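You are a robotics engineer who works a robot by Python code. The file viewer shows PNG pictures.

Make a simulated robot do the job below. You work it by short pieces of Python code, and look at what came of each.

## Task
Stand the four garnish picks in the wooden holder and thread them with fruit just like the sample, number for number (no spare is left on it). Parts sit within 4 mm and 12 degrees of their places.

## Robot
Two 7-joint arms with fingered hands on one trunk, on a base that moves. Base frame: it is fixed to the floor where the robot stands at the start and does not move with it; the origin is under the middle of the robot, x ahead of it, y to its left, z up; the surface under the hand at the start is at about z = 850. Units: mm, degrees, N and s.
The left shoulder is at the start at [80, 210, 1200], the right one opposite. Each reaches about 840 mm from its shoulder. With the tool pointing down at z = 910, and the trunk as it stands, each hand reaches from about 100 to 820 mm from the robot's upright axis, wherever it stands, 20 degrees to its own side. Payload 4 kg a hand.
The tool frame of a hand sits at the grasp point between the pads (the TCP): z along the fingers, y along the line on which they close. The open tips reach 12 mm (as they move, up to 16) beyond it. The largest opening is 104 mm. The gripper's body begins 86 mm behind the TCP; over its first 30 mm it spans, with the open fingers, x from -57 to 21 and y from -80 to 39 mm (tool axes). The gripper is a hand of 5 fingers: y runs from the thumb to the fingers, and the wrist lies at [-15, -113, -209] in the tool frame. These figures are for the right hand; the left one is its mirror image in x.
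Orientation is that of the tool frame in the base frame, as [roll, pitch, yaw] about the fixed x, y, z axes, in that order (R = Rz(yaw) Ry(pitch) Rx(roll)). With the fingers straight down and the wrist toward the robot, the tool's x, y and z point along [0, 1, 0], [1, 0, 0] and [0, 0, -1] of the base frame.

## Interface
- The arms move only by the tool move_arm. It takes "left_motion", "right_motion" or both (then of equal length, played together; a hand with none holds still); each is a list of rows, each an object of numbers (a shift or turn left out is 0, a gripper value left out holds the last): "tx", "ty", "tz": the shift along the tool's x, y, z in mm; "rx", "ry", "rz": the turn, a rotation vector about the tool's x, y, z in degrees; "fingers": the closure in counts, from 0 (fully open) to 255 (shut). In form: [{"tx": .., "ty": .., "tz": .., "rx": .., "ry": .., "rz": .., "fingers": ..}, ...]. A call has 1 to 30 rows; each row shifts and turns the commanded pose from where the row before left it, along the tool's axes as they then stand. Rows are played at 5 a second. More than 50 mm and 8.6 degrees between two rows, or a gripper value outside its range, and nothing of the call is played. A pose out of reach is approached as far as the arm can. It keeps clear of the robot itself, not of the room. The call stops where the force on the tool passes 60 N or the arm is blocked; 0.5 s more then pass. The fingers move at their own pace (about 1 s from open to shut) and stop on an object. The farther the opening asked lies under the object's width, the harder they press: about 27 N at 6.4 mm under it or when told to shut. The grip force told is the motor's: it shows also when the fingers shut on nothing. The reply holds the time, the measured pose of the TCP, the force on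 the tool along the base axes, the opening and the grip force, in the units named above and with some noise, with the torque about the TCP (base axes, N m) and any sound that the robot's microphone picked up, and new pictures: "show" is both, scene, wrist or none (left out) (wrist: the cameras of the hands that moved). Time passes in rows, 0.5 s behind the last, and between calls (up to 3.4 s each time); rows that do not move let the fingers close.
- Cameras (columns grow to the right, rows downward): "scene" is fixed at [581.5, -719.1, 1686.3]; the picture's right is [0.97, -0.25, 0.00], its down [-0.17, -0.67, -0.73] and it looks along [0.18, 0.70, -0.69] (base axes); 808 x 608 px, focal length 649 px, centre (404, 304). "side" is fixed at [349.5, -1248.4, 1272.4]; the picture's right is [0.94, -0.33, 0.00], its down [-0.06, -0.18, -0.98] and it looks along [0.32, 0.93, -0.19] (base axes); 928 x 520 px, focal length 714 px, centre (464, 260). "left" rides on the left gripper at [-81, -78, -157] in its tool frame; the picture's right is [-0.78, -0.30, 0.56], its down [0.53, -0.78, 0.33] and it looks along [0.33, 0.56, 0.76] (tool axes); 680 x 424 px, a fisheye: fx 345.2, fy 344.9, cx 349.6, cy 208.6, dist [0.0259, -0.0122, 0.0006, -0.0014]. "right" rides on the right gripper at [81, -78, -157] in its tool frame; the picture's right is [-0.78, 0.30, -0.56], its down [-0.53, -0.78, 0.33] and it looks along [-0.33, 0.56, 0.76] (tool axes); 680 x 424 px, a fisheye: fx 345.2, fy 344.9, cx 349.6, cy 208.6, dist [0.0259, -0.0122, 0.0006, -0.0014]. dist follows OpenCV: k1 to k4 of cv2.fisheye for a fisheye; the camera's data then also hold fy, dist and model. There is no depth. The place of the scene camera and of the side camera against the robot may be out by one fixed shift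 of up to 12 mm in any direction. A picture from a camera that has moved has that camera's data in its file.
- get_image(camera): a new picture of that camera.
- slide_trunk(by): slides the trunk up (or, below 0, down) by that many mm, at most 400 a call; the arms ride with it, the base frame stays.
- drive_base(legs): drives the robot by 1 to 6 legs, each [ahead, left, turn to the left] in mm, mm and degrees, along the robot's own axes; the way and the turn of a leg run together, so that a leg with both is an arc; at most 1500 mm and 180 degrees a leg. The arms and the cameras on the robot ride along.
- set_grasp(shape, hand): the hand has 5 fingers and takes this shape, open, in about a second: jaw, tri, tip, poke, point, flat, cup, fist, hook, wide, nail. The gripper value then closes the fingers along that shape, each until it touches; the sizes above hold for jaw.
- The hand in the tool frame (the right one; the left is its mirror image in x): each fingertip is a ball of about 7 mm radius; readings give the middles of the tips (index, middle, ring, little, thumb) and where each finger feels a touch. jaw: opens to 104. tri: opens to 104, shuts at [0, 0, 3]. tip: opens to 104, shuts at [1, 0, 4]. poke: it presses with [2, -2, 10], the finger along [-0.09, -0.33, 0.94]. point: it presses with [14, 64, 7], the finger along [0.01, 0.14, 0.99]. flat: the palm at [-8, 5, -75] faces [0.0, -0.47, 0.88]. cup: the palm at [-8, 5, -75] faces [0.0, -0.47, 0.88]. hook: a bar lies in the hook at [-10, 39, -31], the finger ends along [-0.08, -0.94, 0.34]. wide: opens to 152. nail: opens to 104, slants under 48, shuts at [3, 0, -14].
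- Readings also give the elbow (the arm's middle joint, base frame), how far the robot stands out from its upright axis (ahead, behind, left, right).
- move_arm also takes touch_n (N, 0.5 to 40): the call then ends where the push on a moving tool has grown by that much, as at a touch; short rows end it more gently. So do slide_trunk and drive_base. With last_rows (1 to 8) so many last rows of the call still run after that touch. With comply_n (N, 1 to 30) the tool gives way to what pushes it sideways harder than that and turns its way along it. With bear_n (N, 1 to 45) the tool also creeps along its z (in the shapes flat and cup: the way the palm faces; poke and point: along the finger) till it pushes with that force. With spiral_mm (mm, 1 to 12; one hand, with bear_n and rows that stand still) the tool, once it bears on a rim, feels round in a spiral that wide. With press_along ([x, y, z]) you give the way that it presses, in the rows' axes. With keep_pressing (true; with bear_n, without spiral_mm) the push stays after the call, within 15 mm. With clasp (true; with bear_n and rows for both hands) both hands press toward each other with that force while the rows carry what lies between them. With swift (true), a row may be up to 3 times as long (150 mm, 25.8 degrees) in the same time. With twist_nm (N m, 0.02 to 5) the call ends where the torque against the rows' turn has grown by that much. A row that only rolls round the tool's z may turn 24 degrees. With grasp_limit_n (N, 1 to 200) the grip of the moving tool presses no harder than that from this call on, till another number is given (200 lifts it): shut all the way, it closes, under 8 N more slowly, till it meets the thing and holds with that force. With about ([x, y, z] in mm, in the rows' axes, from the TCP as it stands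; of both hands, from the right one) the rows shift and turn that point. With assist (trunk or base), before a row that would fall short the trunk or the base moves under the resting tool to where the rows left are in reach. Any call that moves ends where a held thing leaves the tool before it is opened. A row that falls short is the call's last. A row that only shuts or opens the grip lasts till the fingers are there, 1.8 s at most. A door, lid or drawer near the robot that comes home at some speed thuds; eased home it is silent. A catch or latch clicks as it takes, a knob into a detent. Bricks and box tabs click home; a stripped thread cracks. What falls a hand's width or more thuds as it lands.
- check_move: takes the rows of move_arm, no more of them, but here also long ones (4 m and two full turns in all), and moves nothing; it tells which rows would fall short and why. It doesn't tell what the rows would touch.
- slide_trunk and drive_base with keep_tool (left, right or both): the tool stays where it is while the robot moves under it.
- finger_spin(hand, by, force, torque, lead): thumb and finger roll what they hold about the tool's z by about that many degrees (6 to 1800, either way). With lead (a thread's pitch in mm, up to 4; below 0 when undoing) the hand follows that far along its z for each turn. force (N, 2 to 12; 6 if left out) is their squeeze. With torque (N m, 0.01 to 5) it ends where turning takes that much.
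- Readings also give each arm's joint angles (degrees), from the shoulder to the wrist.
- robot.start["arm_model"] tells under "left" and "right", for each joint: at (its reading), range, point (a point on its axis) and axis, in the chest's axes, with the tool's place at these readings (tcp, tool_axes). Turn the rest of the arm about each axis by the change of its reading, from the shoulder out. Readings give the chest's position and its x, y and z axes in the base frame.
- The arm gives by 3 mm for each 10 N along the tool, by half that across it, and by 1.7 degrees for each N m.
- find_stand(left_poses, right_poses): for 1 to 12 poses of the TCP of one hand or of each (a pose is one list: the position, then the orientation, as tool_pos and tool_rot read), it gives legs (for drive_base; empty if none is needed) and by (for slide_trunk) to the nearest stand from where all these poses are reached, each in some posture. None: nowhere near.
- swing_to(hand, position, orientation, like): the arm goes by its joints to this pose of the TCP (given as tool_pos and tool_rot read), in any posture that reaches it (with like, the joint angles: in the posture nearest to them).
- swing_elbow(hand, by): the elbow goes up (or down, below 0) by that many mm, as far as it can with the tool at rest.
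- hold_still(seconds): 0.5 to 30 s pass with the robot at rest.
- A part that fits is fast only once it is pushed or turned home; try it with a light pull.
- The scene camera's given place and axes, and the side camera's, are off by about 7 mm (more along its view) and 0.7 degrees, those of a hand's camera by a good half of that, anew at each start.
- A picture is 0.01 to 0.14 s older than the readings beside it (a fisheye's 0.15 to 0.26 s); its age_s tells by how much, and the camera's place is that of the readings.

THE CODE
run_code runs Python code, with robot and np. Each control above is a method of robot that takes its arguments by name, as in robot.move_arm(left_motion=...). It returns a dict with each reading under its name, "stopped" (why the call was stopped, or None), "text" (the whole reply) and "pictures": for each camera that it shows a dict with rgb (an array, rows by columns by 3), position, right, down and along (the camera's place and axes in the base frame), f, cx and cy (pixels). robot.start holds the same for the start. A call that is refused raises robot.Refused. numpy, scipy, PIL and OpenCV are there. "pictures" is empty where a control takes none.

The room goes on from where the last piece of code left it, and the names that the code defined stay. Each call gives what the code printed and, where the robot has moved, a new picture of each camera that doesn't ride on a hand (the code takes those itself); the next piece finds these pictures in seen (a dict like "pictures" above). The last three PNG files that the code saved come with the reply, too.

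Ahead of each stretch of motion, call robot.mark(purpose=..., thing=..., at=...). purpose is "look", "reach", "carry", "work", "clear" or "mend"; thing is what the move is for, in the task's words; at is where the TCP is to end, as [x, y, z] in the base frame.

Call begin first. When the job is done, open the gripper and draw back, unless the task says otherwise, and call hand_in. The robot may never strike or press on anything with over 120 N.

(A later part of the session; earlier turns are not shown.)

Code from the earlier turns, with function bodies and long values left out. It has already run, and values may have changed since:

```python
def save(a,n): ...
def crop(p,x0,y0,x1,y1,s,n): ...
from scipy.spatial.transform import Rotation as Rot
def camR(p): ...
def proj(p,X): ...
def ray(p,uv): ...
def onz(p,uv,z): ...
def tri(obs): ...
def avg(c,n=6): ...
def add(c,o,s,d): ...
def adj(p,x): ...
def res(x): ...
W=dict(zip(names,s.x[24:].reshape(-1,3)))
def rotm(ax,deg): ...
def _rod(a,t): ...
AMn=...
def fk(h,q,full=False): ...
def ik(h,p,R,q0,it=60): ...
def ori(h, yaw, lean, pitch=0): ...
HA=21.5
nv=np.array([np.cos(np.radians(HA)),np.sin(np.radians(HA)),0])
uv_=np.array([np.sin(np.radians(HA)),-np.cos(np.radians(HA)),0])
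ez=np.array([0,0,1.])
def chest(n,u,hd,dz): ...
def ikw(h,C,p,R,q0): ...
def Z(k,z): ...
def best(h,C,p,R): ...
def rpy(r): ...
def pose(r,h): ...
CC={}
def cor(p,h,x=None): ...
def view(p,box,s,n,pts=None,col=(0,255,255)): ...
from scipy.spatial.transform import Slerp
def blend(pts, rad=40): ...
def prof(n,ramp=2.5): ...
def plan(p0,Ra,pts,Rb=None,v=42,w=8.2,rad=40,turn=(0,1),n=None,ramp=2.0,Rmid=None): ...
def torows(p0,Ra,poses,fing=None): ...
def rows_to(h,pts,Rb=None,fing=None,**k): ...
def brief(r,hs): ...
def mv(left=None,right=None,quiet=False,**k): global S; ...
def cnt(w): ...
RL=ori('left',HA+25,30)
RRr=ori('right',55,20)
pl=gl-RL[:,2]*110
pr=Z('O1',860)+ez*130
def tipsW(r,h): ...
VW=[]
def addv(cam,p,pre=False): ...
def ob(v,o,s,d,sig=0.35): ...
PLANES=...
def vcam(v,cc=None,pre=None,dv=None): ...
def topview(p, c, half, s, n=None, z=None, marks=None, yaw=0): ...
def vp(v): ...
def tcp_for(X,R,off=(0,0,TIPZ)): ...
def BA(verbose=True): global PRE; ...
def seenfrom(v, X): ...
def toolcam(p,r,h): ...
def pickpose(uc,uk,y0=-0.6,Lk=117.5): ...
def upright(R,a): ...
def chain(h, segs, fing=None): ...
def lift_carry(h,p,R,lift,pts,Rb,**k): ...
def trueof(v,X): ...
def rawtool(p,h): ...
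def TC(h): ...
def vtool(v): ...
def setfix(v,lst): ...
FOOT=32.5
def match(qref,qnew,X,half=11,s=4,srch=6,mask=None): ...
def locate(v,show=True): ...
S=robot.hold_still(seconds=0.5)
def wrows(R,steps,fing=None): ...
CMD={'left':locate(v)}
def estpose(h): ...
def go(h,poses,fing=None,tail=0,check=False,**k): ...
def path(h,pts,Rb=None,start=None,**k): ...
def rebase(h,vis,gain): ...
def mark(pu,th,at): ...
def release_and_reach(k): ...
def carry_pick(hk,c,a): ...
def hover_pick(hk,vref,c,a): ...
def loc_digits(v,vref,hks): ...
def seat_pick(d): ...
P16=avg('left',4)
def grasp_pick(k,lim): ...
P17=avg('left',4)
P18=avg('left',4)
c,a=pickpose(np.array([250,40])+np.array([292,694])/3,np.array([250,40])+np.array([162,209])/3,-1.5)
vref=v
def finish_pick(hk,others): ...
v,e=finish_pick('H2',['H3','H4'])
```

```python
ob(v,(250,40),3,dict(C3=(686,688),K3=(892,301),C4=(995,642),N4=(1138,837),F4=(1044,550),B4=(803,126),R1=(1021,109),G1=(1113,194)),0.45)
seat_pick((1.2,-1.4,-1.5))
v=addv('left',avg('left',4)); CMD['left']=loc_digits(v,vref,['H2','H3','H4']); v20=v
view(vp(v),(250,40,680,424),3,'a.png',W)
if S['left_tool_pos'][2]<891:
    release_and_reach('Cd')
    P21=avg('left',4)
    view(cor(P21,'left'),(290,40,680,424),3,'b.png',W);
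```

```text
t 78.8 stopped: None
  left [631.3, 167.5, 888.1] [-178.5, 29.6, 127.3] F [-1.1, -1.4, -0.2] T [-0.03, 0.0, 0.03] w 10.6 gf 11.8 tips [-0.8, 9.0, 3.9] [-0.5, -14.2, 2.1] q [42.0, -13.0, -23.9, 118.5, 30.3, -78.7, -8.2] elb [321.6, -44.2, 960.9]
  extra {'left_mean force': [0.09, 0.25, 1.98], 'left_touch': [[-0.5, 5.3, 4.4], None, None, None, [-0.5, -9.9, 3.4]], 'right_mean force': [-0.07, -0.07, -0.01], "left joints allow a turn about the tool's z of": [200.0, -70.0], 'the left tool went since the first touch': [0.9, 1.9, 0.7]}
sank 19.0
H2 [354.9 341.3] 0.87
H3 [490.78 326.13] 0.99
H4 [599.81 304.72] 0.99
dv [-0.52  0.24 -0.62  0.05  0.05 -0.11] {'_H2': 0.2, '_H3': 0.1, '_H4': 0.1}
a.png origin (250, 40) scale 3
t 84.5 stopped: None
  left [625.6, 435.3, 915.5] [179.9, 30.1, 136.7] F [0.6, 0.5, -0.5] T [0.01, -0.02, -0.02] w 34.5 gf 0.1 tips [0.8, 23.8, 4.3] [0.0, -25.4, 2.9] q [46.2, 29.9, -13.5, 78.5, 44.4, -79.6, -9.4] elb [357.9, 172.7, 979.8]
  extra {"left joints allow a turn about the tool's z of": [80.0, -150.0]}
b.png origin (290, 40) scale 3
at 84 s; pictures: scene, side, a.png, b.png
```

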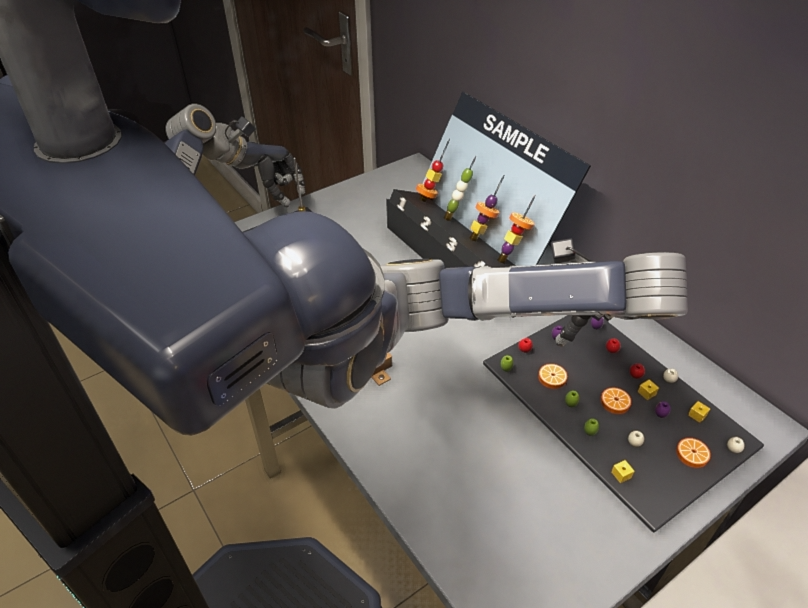

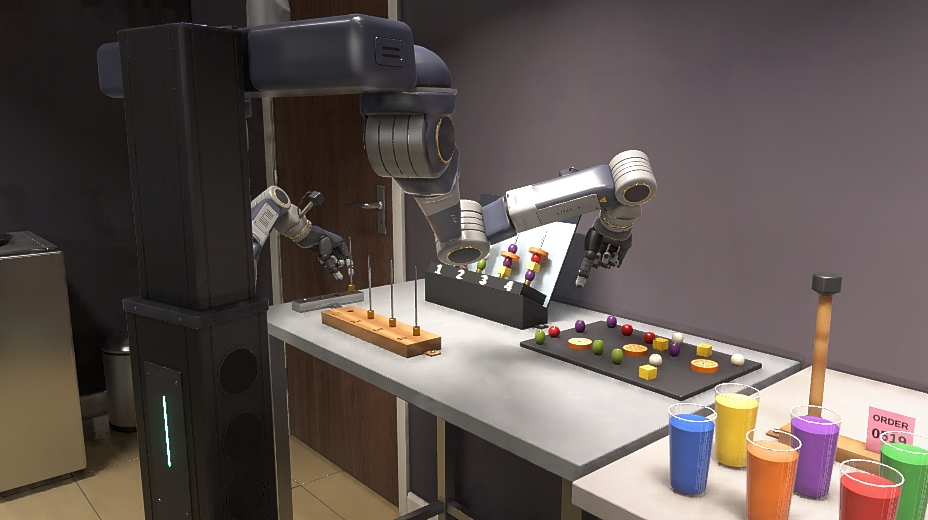

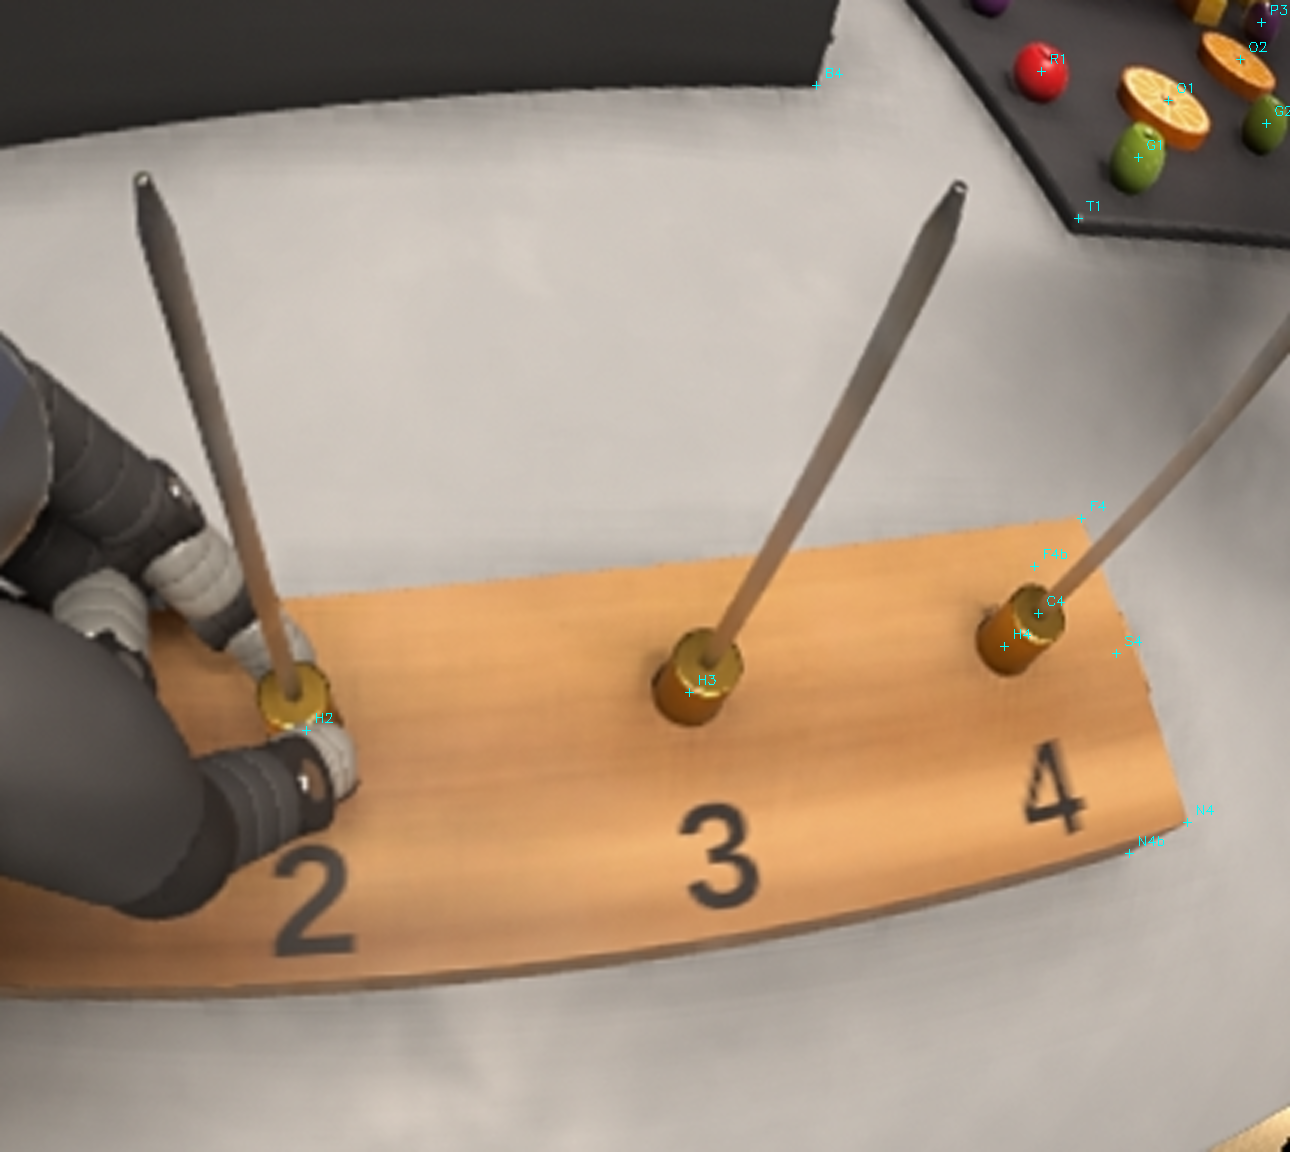

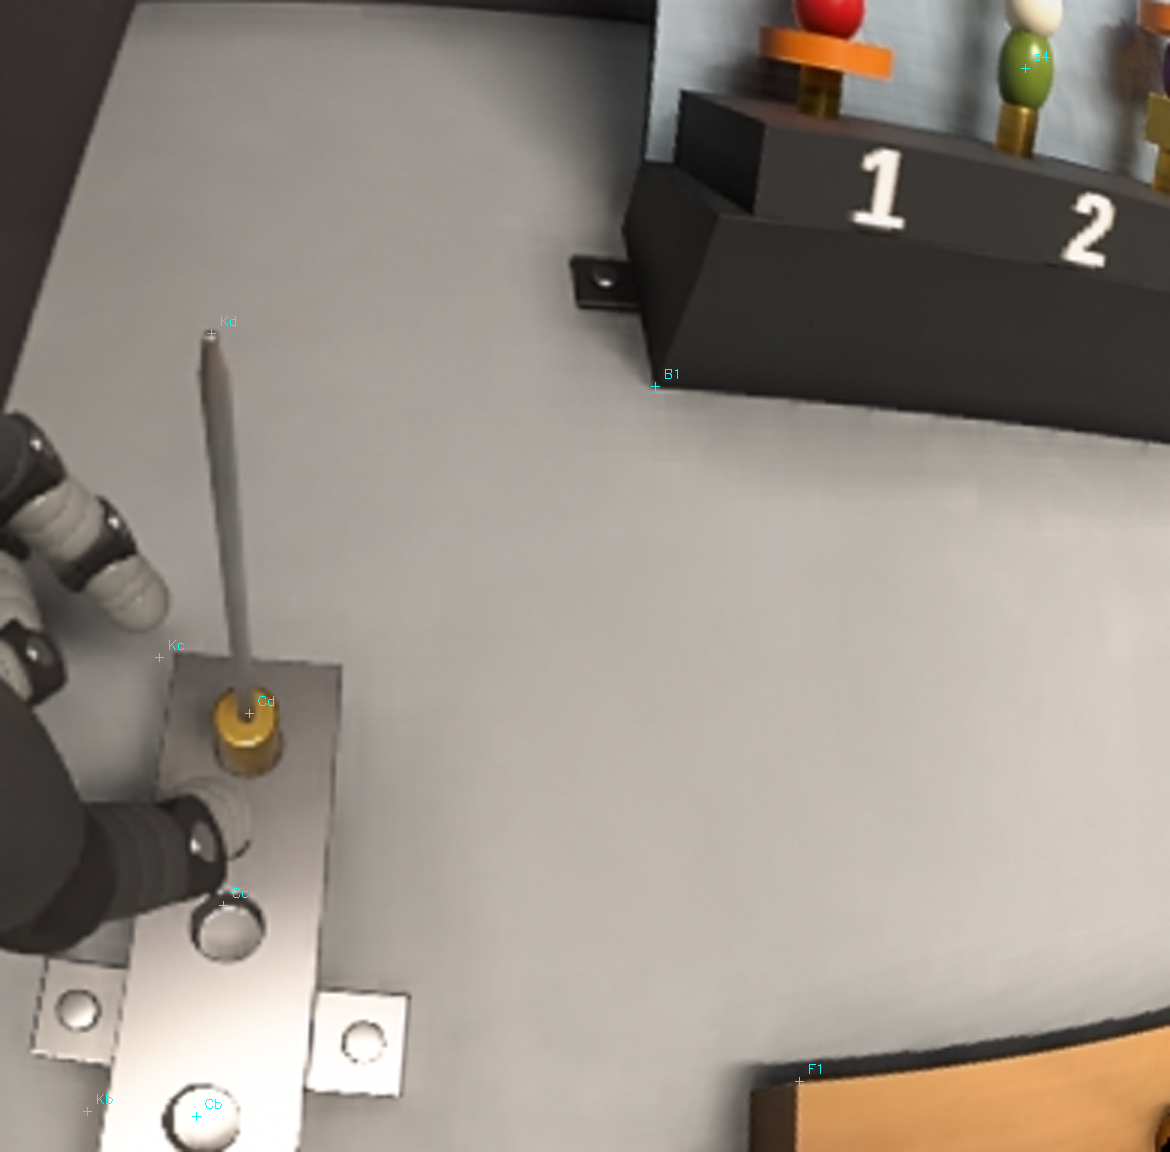

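```python
ob(v20,(250,40),3,dict(C3=(709,661),K3=(959,187),C4=(1039,614),N4=(1187,823),F4=(1080,518),B4=(817,87),R1=(1041,72),G1=(1138,158)),0.45)
v=addv('left',P21)
ob(v,(290,40),3,dict(Cd=(246,712),Kd=(210,335),F1=(799,1082),B1=(656,387),s4=(1026,69)),0.45)
BA(False); TL=TC('left'); print(CC['left'],W['Cd'],W['C3'],W['K3'],W['H3'],v['dv'])
rebase('left',vtool(v),0.6)
grasp_pick('Cd',12)
P22=avg('left',4)
view(cor(P22,'left'),(250,40,680,400),2,'a.png',W)
assert S['left_finger_force']>8 and S['left_gripper_width']>5
c=np.array([-3.4,-1.5,-2.2]);a=np.array([-0.493,-0.025,-0.87])
carry_pick('H1',c,a)
P23=avg('left',4)
view(cor(P23,'left'),(250,40,680,424),3,'b.png',W);
```

```text
[ 4.4  -1.84 -3.99 -0.12  0.1  -0.03] [637.13 424.02 890.08] [661.24  88.33 886.59] [ 655.83   90.5  1009.57] [658.61  89.38 876.06] [ 0.27 -0.14 -0.07 -0.03  0.01  0.07]
vis-cmd [-0.99 -0.9   2.74] [-0.01  0.01  0.16]
t 87.4 stopped: None
  left [639.0, 427.3, 886.5] [-180.0, 30.1, 136.8] F [-0.7, -0.3, -0.6] T [0.04, 0.05, 0.01] w 10.7 gf 11.4 tips [-2.8, 9.7, 4.3] [-0.1, -14.4, 2.4] q [44.4, 27.5, -14.0, 76.3, 43.8, -75.0, -10.8] elb [359.5, 158.2, 975.0]
  extra {'left_mean force': [0.02, 0.14, 0.28], 'left_touch': [[-2.1, 4.8, 3.3], None, None, None, [0.1, -8.3, 2.0]], 'right_mean force': [0.28, 0.06, 0.37], "left joints allow a turn about the tool's z of": [80.0, -150.0]}
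a.png origin (250, 40) scale 2
t 90.1 stopped: None
  left [595.6, 259.9, 917.4] [-178.8, 29.5, 127.3] F [0.3, -0.2, -0.2] T [0.02, -0.06, -0.05] w 9.9 gf 12.1 tips [-1.4, 9.0, 4.1] [-1.6, -13.9, 2.9] q [47.5, 4.0, -14.7, 111.3, 41.6, -92.3, -11.9] elb [341.7, 41.2, 948.5]
  extra {'left_touch': [[-0.5, 5.2, 2.9], None, None, None, [-1.0, -7.3, 1.6]], "left joints allow a turn about the tool's z of": [180.0, -70.0]}
b.png origin (250, 40) scale 3
at 90 s; pictures: scene, side, a.png, b.png
```

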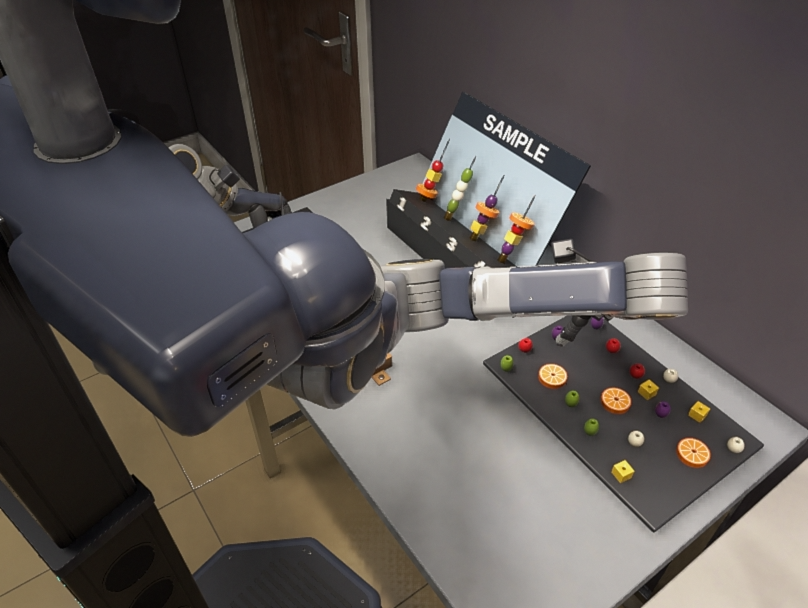

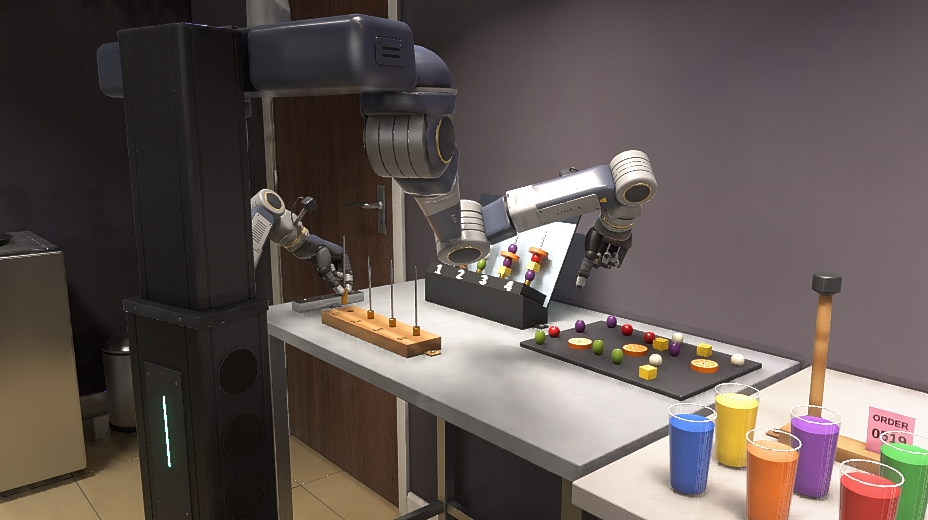

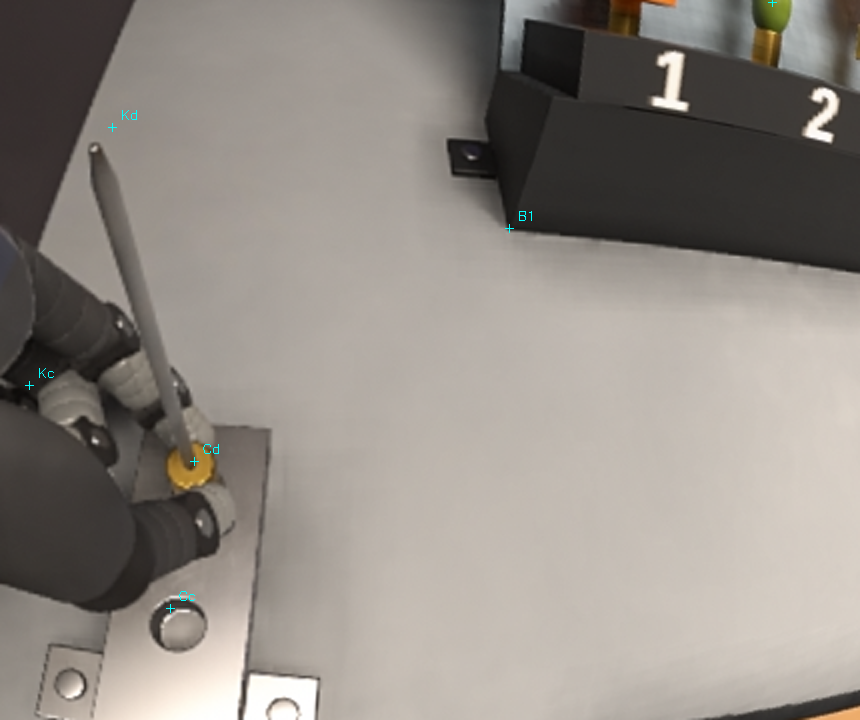

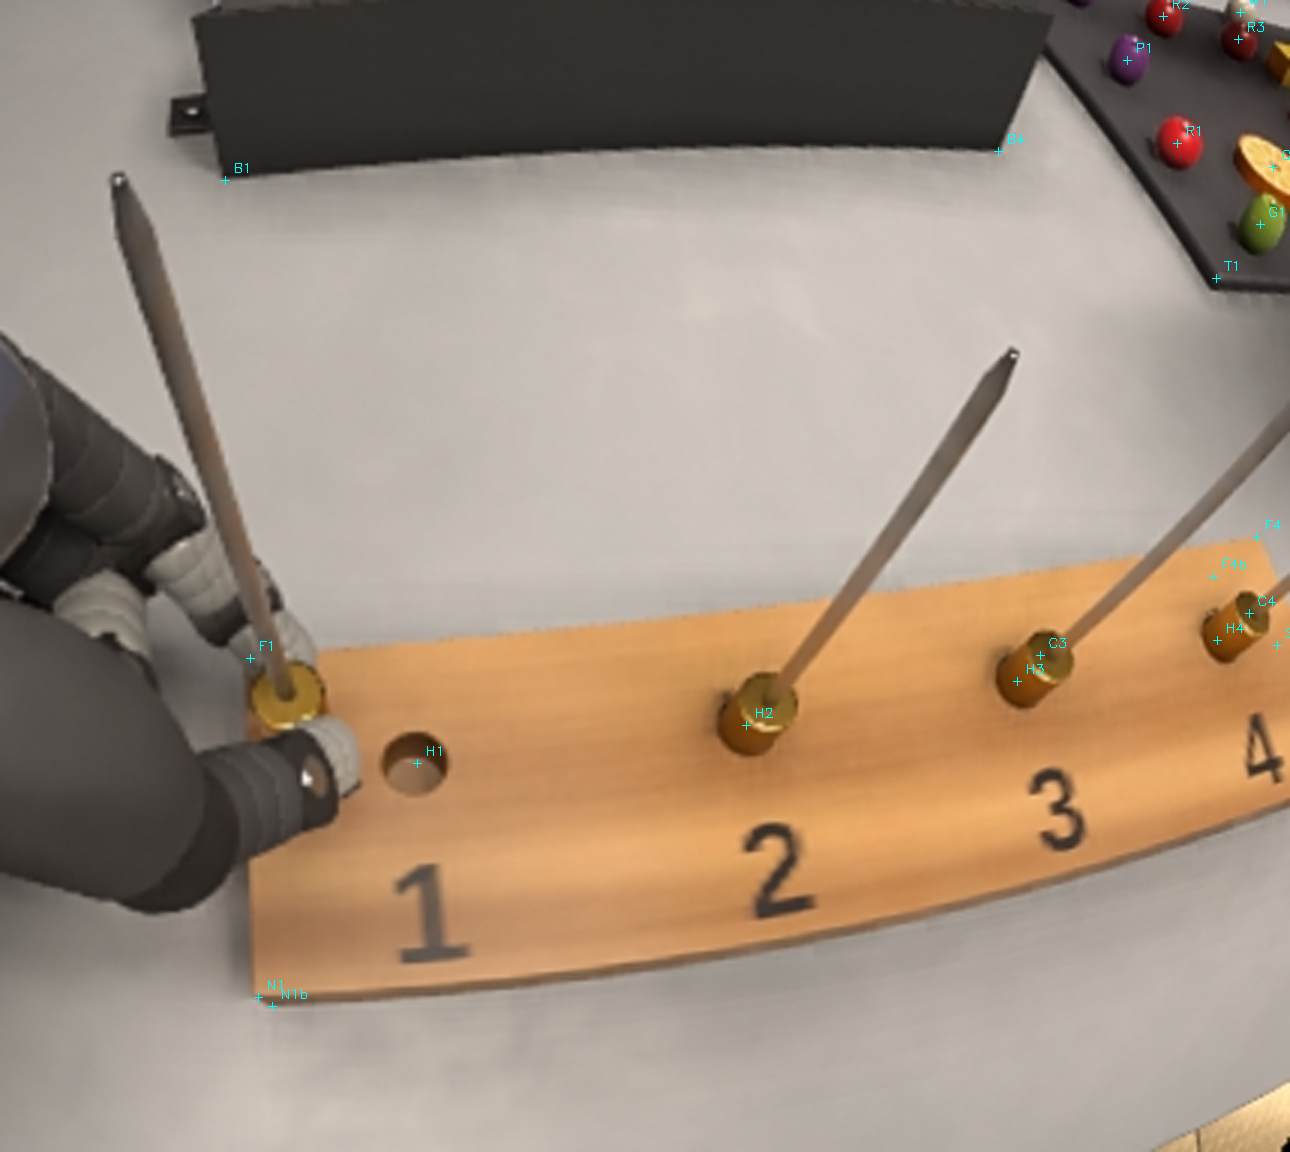

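```python
v=addv('left',P23)
ob(v,(250,40),3,dict(H1=(416,763),N1=(254,997),F4=(1259,538),B4=(1000,151),B1=(224,179),R1=(1179,142),G1=(1262,223),P1=(1129,59),C4=(1251,613),C3=(1050,655),C2=(769,701),K2=(1013,354)),0.45)
BA(False); TL=TC('left'); print(CC['left'],W['H1'],W['C3'],W['K3'],v['dv'])
rebase('left',vtool(v),0.4)
c,a=pickpose(np.array([250,40])+np.array([287,694])/3,np.array([250,40])+np.array([119,180])/3,-1.5); print(c,a,vtool(v)[1]@a)
vref=v
v,e=finish_pick('H1',['H2','H3']); v24=v
view(vp(v),(250,40,680,424),3,'a.png',W);
p,R=CMD['left']; z0=S['left_tool_pos'][2]
q0=p-np.r_[e[:2],1.0]
go('left',[(q0,R)]+[(q0-ez*d,R) for d in (3,7,11,15,18,21)],touch_n=3)
print('sank',z0-S['left_tool_pos'][2])
if z0-S['left_tool_pos'][2]<10:
    go('left',[CMD['left']]*5,bear_n=4,spiral_mm=3,press_along=[float(x) for x in R.T@(-ez)])
    print('sank',z0-S['left_tool_pos'][2])
v25=addv('left',avg('left',4))
view(vp(v25),(250,40,680,424),3,'b.png',W);
```

```text
[ 4.4  -1.8  -3.86 -0.12  0.09 -0.03] [601.13 234.28 876.  ] [658.32  89.57 892.58] [ 654.99   90.89 1010.27] [ 0.38 -0.43 -0.97  0.01  0.01  0.07]
vis-cmd [ 0.71 -0.56  0.92] [ 0.23 -0.19  0.14]
[-2.93 -1.5  -3.24] [-0.47  0.01 -0.88] [0.02 0.04 1.  ]
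t 91.3 stopped: None
  left [602.8, 238.1, 905.4] [-179.8, 28.7, 126.7] F [0.0, -0.7, 0.1] T [-0.01, 0.01, -0.02] w 10.9 gf 12.6 tips [-1.4, 9.0, 4.1] [-0.8, -13.6, 1.8] q [45.7, -1.3, -16.0, 113.7, 38.8, -87.8, -12.8] elb [335.4, 10.1, 951.7]
  extra {'left_touch': [[-0.6, 4.3, 3.3], None, None, None, [-0.9, -7.8, 2.6]], "left joints allow a turn about the tool's z of": [190.0, -70.0]}
H1 [353.71 346.  ] 0.98
H2 [479.91 332.53] 0.99
H3 [585.69 311.95] 0.99
dv [-0.12 -0.61  0.5  -0.1  -0.02  0.07] {'_H1': 0.1, '_H2': 0.2, '_H3': 0.2}
vis-cmd [ 0.37 -0.94  0.14] [0.08 0.12 0.03]
offset [ 0.32 -0.9   2.64]
a.png origin (250, 40) scale 3
t 93.4 stopped: stopped in row 7 (left hand): the force on the tool changed by as much as was asked; the commanded pose now lies on the row's line, as far along as the tool got
  left [602.6, 238.2, 888.6] [-179.8, 28.7, 126.9] F [0.4, -1.8, 0.0] T [0.01, -0.01, -0.01] w 10.0 gf 12.0 tips [-1.4, 9.0, 4.1] [-1.1, -13.8, 3.4] q [45.8, -3.1, -15.4, 111.6, 38.8, -85.3, -15.7] elb [336.3, 5.7, 950.5]
  extra {'left_touch': [[-1.3, 5.5, 3.4], None, None, None, [0.1, -7.7, 2.3]], "left joints allow a turn about the tool's z of": [190.0, -80.0], 'stopped in row 7 (left hand)': "the force on the tool changed by as much as was asked; the commanded pose now lies on the row's line, as far along as the tool got"}
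sank 16.799999999999955
b.png origin (250, 40) scale 3
at 93 s; pictures: scene, side, a.png, b.png
```

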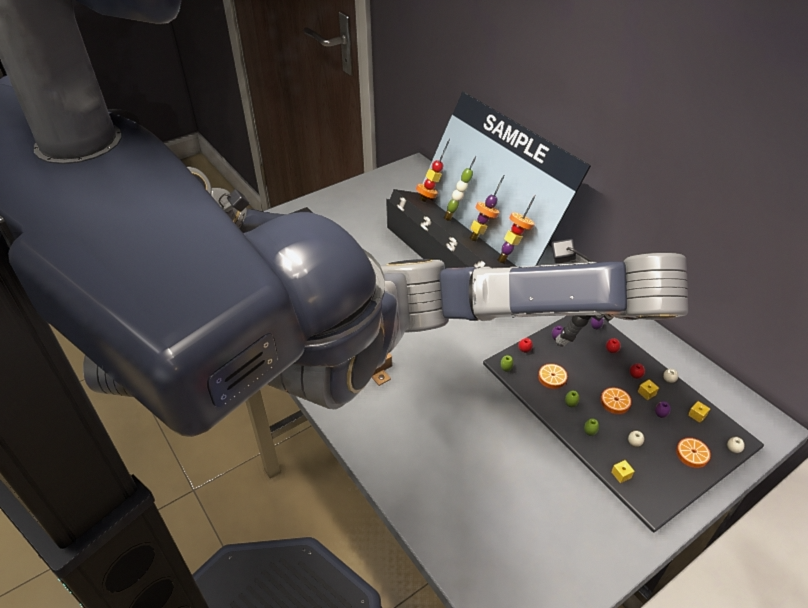

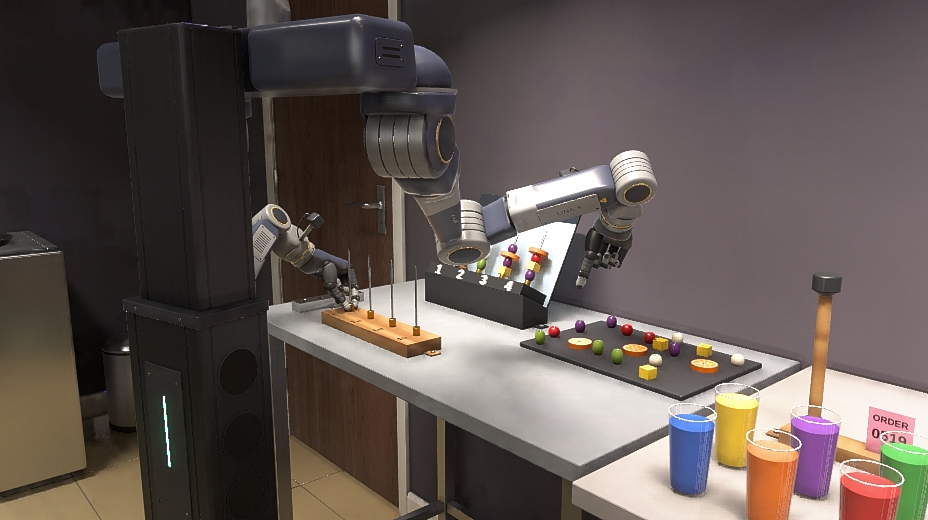

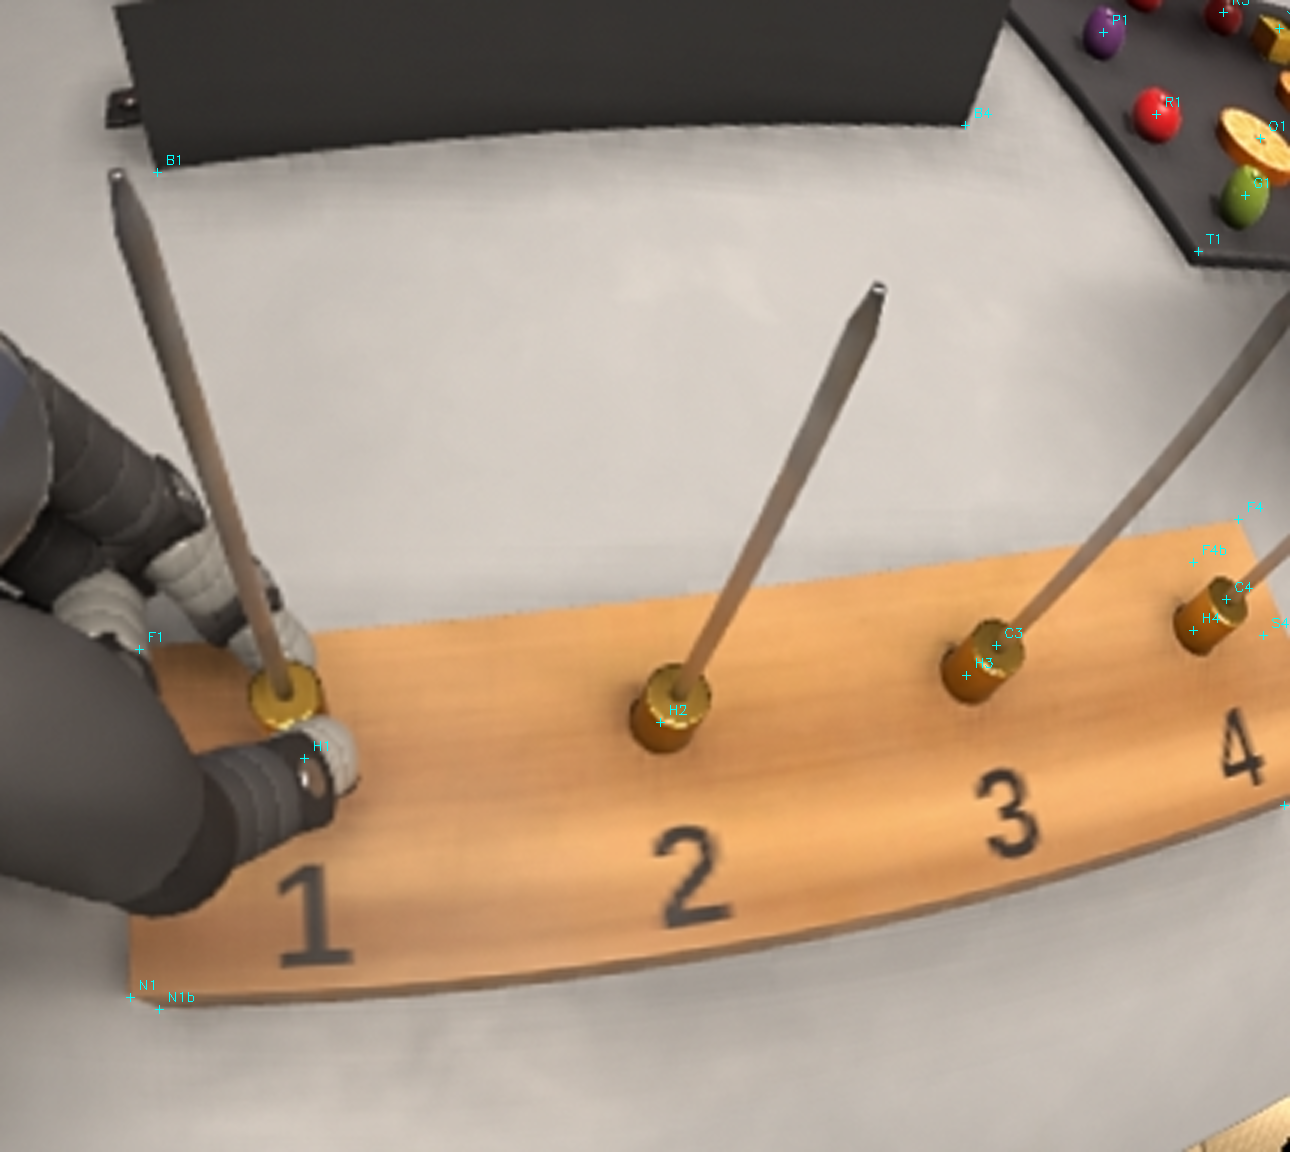

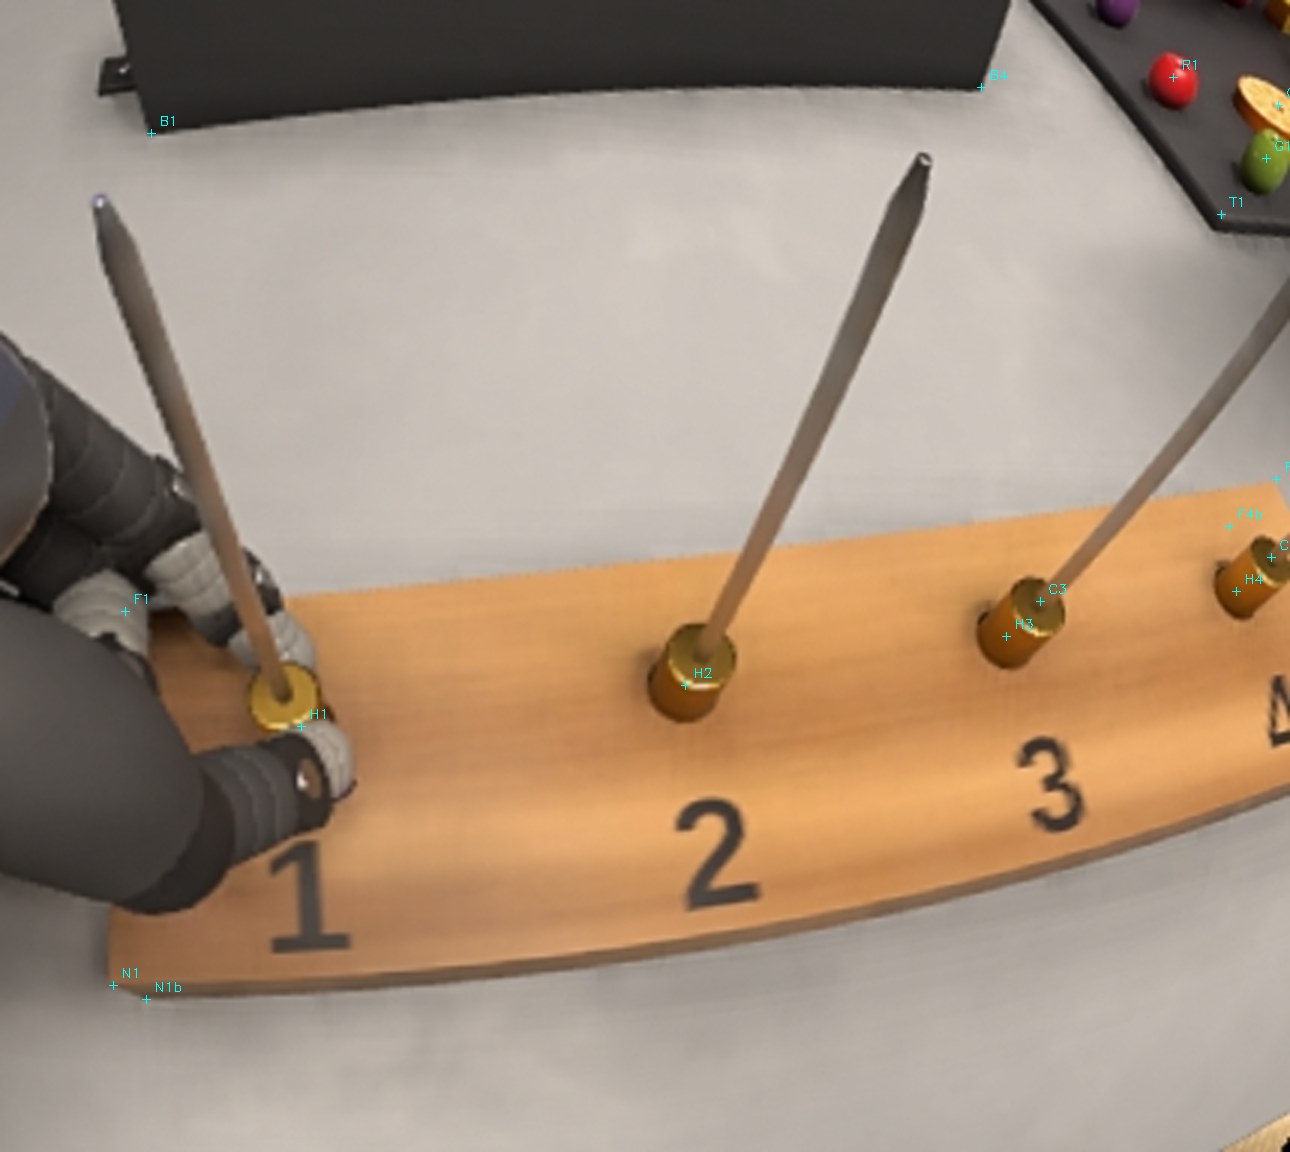

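```python
ob(v24,(250,40),3,dict(C2=(678,694),K2=(879,290),C3=(997,646),C4=(1226,599),N1=(130,998),F4=(1239,520),B4=(966,125),B1=(157,171),R1=(1157,115),G1=(1245,196)),0.45)
ob(v25,(250,40),3,dict(C2=(702,654),K2=(924,160),C3=(1039,604),N1=(109,986),B4=(982,90),B1=(151,133),R1=(1173,80),G1=(1265,162)),0.45)
PLANES.append(['C1','C2','C3','C4']);PLANES.append(['K1','K2','K3','K4'])
BA(False); TL=TC('left'); CMD['left']=vtool(v25)
for k in ['C2','C3','C4','K2','K3','K4','H2','H3','H4']: print(k,W[k])
def camat(h,p,R):
    t=TC(h); o=dict(t); o['position']=p+R@t['position']; o['right'],o['down'],o['along']=(R@camR(t)).T; return o
C=(np.array(S['chest position']),np.array(S['chest axes']).T)
def NU(n,u,z): return nv*n+uv_*u+ez*z
for n,u,z,yaw,lean,pit in [(500,-110,960,-15,30,-15),(520,-120,960,-15,30,-20),(520,-120,960,-25,30,-25),(530,-130,970,-30,30,-25),(540,-130,960,-35,40,-25)]:
    p=NU(n,u,z);R=ori('left',HA+yaw,lean,pit); q=camat('left',p,R)
    o=ikw('left',C,p,R,S['left_joint angles'])
    print((n,u,z,yaw,lean,pit),'toolz',R[:,2],'cam',q['position']@nv,q['position']@uv_,q['position'][2],'q',o[0],'mg',o[2],'elb',o[3][3])
    print('   ',[[proj(q,Z(k,zz)).round().tolist() for zz in (876,1010,1060)] for k in ['H1','H4']])
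for k,z in [('H1',897),('H1',1040),('H4',897),('H4',1040)]:
    for q0 in ([20,60,-40,50,30,-70,0],S['right_joint angles']):
        o=ikw('right',C,Z(k,z),ori('right',HA+90,20),q0); print(k,z,o[0],round(o[1],1),round(o[2]),'elb',o[3][3],'wr',o[3][5])
for k,y in [('O1',55),('O1',20),('Y2',10),('P2',30)]:
    for q0 in ([20,60,-40,50,30,-70,0],S['right_joint angles']):
        o=ikw('right',C,Z(k,866),ori('right',y,20),q0); print(k,y,o[0],round(o[1],1),round(o[2]),'elb',o[3][3],'wr',o[3][5])
```

```text
C2 [629.79 161.73 892.07]
C3 [658.54  89.46 892.08]
C4 [687.29  17.22 892.03]
K2 [ 630.16  161.27 1007.2 ]
K3 [ 658.22   89.62 1007.35]
K4 [ 687.25   16.52 1007.27]
H2 [629.86 162.08 876.08]
H3 [658.64  89.48 875.99]
H4 [686.98  17.19 876.  ]
(500, -110, 960, -15, 30, -15) toolz [ 0.28 -0.47 -0.84] cam 381.47095251763085 -145.9886601192871 1113.2086527596855 q [  99.09   26.44  -42.69   91.52   83.92 -115.    -47.08] mg 0.0 elb [248.31 111.04 975.18]
    [[[380.0, 185.0], [363.0, 70.0], [354.0, 17.0]], [[512.0, 118.0], [518.0, 27.0], [518.0, -12.0]]]
(520, -120, 960, -15, 30, -20) toolz [ 0.35 -0.46 -0.81] cam 389.0279933756566 -159.32274097283255 1101.8353466448812 q [  91.16   25.77  -34.21   86.82   83.9  -115.    -50.47] mg 0.0 elb [264.3  121.1  973.01]
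    [[[402.0, 203.0], [385.0, 84.0], [376.0, 30.0]], [[529.0, 135.0], [532.0, 42.0], [531.0, 4.0]]]
(520, -120, 960, -25, 30, -25) toolz [ 0.33 -0.52 -0.78] cam 387.113912594287 -186.47287986167277 1089.3825878995856 q [  94.02   33.    -46.42   78.42   94.9  -115.    -58.07] mg 0.0 elb [234.06 142.41 991.3 ]
    [[[378.0, 219.0], [354.0, 102.0], [342.0, 50.0]], [[489.0, 144.0], [484.0, 55.0], [480.0, 19.0]]]
(530, -130, 970, -30, 30, -25) toolz [ 0.29 -0.55 -0.78] cam 403.4130774931923 -207.80171613376325 1099.3825878995856 q [  90.14   39.45  -49.56   73.19   99.82 -115.    -59.74] mg 0.0 elb [ 223.65  172.16 1010.57]
    [[[379.0, 226.0], [355.0, 112.0], [343.0, 61.0]], [[478.0, 147.0], [471.0, 61.0], [467.0, 27.0]]]
(540, -130, 960, -35, 40, -25) toolz [ 0.16 -0.7  -0.69] cam 439.7636638398217 -243.26107510736009 1086.2609037406505 q [  83.24   49.13  -61.9    57.92  111.24 -115.    -63.9 ] mg 0.0 elb [ 218.76  219.13 1047.11]
    [[[349.0, 233.0], [340.0, 113.0], [337.0, 60.0]], [[438.0, 164.0], [440.0, 81.0], [441.0, 47.0]]]
H1 897 [-15.88  49.03 -46.75  58.25  64.03 -66.81 -18.68] 0.0 48 elb [ 738.71 -136.59 1042.96] wr [ 722.32  160.14 1088.47]
H1 897 [-49.99  43.92  24.13  58.25  21.88 -84.04 -37.56] 0.0 31 elb [ 598.07 -105.24 1021.27] wr [ 722.32  160.15 1088.48]
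H1 1040 [-11.85  65.64 -52.67  66.91  74.24 -76.15  -3.58] 0.0 39 elb [ 784.51 -110.09 1115.27] wr [ 722.32  160.13 1231.47]
H1 1040 [ -51.95   56.98   26.17   66.92   15.76 -102.03  -28.82] 0.0 13 elb [ 591.88  -58.5  1071.57] wr [ 722.33  160.15 1231.48]
H4 897 [ 43.85  35.17 -78.38  98.37  69.98 -80.43 -25.33] 0.0 35 elb [ 760.47 -341.06 1002.13] wr [ 808.15  -57.05 1088.47]
H4 897 [ -20.21   14.45    9.6    98.37   40.9  -106.4   -42.96] 0.0 9 elb [ 622.49 -251.81  954.37] wr [ 808.16  -57.04 1088.48]
H4 1040 [ 38.44  63.8  -73.49 107.06  93.   -78.67  -5.17] 0.0 36 elb [ 860.75 -327.99 1112.2 ] wr [ 808.16  -57.06 1231.47]
H4 1040 [ -64.18  100.03  101.75  107.07  -70.09 -108.11 -108.14] 0.0 7 elb [ 520.13  -14.94 1306.5 ] wr [ 808.2   -57.01 1231.47]
O1 55 [ 51.75  25.93 -33.5   81.    49.85 -81.25 -28.1 ] 0.0 34 elb [ 704.02 -341.29  972.59] wr [ 975.29 -243.32 1057.48]
O1 55 [  2.63  26.49  36.36  81.01  25.25 -94.25 -44.85] 0.0 21 elb [ 687.1  -223.71  974.15] wr [ 975.3  -243.32 1057.49]
O1 20 [ 37.35   9.51 -17.71  97.92  21.41 -69.8    3.86] 0.0 45 elb [ 625.42 -306.8   950.7 ] wr [ 892.89 -220.51 1057.47]
O1 20 [-24.73  14.21  54.55  97.92  14.22 -73.74  -9.  ] 0.0 41 elb [ 610.37 -237.74  956.15] wr [ 892.9  -220.51 1057.47]
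Y2 10 [ 47.68  38.4  -14.47  59.33  32.82 -62.44  -6.36] 0.0 53 elb [ 761.81 -338.04 1002.56] wr [1057.2  -327.28 1057.48]
Y2 10 [ 15.35  45.76  51.07  59.33   1.48 -69.23 -30.11] 0.0 46 elb [ 781.18 -211.01 1031.55] wr [1057.22 -327.28 1057.49]
P2 30 [ 32.84  41.31 -31.29  58.28  38.83 -57.57   2.14] 0.0 56 elb [ 780.24 -298.45 1013.11] wr [1033.83 -143.17 1057.48]
P2 30 [ -6.97  46.1   50.34  58.28   0.49 -67.09 -27.24] 0.0 48 elb [ 734.24 -146.22 1032.74] wr [1033.85 -143.17 1057.49]
at 93 s; pictures: none, as the robot has not moved
```

```python
def follow(h,C,q,poses,sub=4,wts=None,lam=1e-3):
    m=AMn[h]; q=np.array(q,float); out=[]
    t,Rt=fk(h,q); pp,RR=C[0]+C[1]@t,C[1]@Rt
    for p,R in poses:
        sl=Slerp([0,1],Rot.from_matrix([RR,R]))
        for s in np.arange(1,sub+1)/sub:
            pt=C[1].T@(pp+(p-pp)*s-C[0]); Rg=C[1].T@sl(s).as_matrix()
            for it in range(3):
                t,Rt,pts,axs=fk(h,q,True)
                e=np.r_[(pt-t)/300,Rot.from_matrix(Rg@Rt.T).as_rotvec()]
                J=np.r_[np.cross(axs,t-pts).T/300,axs.T]
                dq=np.degrees(J.T@np.linalg.solve(J@J.T+1e-5*np.eye(6),e))
                lim=(q+dq>m['rng'][:,1])|(q+dq<m['rng'][:,0])
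                if lim.any():
                    J[:,lim]=0; dq=np.degrees(J.T@np.linalg.solve(J@J.T+1e-4*np.eye(6),e))
                q=np.clip(q+dq,m['rng'][:,0],m['rng'][:,1])
        pp,RR=p,R; t,Rt,pts,_=fk(h,q,True); out.append((q.copy(),pts@C[1].T+C[0],np.linalg.norm(t-pt)))
    return out
ps=plan(np.array([941.8,72.9,1164.]),rpy([-179.9,0.1,126.6]),[Z('O1',1130)*0.6+0.4*np.array([941.8,72.9,1164.]),pr],RRr,n=11)
print(follow('right',C,[-19.9,65.5,12.2,86.7,-19.4,-112.8,-2.6],ps)[-1][0],'real -14.4, 57.9, 70.7, 91.5, -12.8, -115.4, -61.5')
ps=plan(np.array([603.4,345.5,1192.6]),rpy([-179.8,0.2,126.6]),[np.array([490,415,1070.]),pl],RL,n=11,rad=70)
print(follow('left',C,[51.3,73.7,-34.0,105.4,57.2,-115.5,23.6],ps)[-1][0],'real 89.5, 37.3, -45.2, 91.3, 67.6, -89.3, -7.7')
ps=plan(np.array([557.3,395.3,886.3]),RL,[np.array([537,360,928.]),np.array([633,155,927.]),np.array([649.8,113.6,913.4])],rpy([-177.4,29.7,127.8]),n=11)
print(follow('left',C,[56.1,18.3,-13.2,88.4,45.9,-84.5,-18.1],ps)[-1][0],'real 40.4, -17.3, -34.2, 125.4, 20.4, -78.1, 2.0')
ps=plan(np.array([656.3,94.6,888.2]),rpy([-177.6,30.3,127.3]),[np.array([640,120,940.]),np.array([580,360,1040.]),np.array([553,450,1035.]),np.array([586.2,421.7,913.6])],RL,n=14,rad=60)
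print(follow('left',C,[37.9,-21.9,-33.6,121.9,19.3,-70.8,-0.6],ps)[-1][0],'real 53.1, 26.0, -15.5, 84.0, 46.2, -83.5, -12.0')
```

```text
[ -14.25   56.64   68.87   90.45  -11.03 -114.32  -59.24] real -14.4, 57.9, 70.7, 91.5, -12.8, -115.4, -61.5
[ 78.15  33.17 -28.72  89.81  60.   -95.78 -11.52] real 89.5, 37.3, -45.2, 91.3, 67.6, -89.3, -7.7
[ 38.62 -15.87 -33.29 124.57  20.75 -77.99   3.37] real 40.4, -17.3, -34.2, 125.4, 20.4, -78.1, 2.0
[ 54.29  26.96 -17.68  82.55  47.26 -82.5  -11.81] real 53.1, 26.0, -15.5, 84.0, 46.2, -83.5, -12.0
at 93 s; pictures: none, as the robot has not moved
```

```python
FR=[k for k in W if len(k)==2 and k[0] in 'GRPWOY' and k[1] in '123']
ZT=np.mean([W[k][2] for k in ['T1','T2','T3','T4']])
print('tray z',ZT,{k:round(float(W[k][2]-ZT),1) for k in FR})
for k in sorted(FR): print(k,W[k],end='; ')
# cube headings from top views
ims=[]
for k in ['Y1','Y2','Y3']:
    ims.append(np.vstack([topview(vp(VW[0]),W[k],22,8,marks=[3.5]),topview(vp(VW[5] if k!='Y3' else VW[3]),W[k],22,8,marks=[3.5])]))
save(np.hstack(ims),'a.png')
save(topview(vp(VW[0]),np.array([1055,-165,ZT+10]),220,2.5),'b.png')
```

```text
tray z 858.3468124227809 {'G1': 15.2, 'G2': 15.4, 'G3': 15.3, 'O1': 10.5, 'O2': 10.4, 'O3': 10.4, 'P1': 13.9, 'P2': 13.7, 'P3': 13.7, 'R1': 12.8, 'R2': 12.6, 'R3': 12.6, 'W1': 12.2, 'W2': 12.3, 'W3': 12.2, 'Y1': 18.3, 'Y2': 18.2, 'Y3': 18.2}
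G1 [905.56 -64.85 873.6 ]; G2 [ 977.61 -156.8   873.73]; G3 [ 983.35 -212.01  873.64]; O1 [ 970.33 -101.28  868.82]; O2 [1045.23 -170.6   868.79]; O3 [1109.23 -282.8   868.79]; P1 [1013.23  -20.95  872.2 ]; P2 [1089.4   -12.32  872.01]; P3 [1102.31 -207.85  872.08]; R1 [950.35 -32.33 871.11]; R2 [1090.99  -68.82  870.98]; R3 [1102.96 -127.92  870.98]; W1 [1150.25 -149.31  870.52]; W2 [1038.7  -244.66  870.6 ]; W3 [1172.75 -289.15  870.55]; Y1 [1101.49 -166.3   876.61]; Y2 [1154.17 -223.31  876.59]; Y3 [ 994.59 -288.72  876.51];
at 93 s; pictures: a.png, b.png
```

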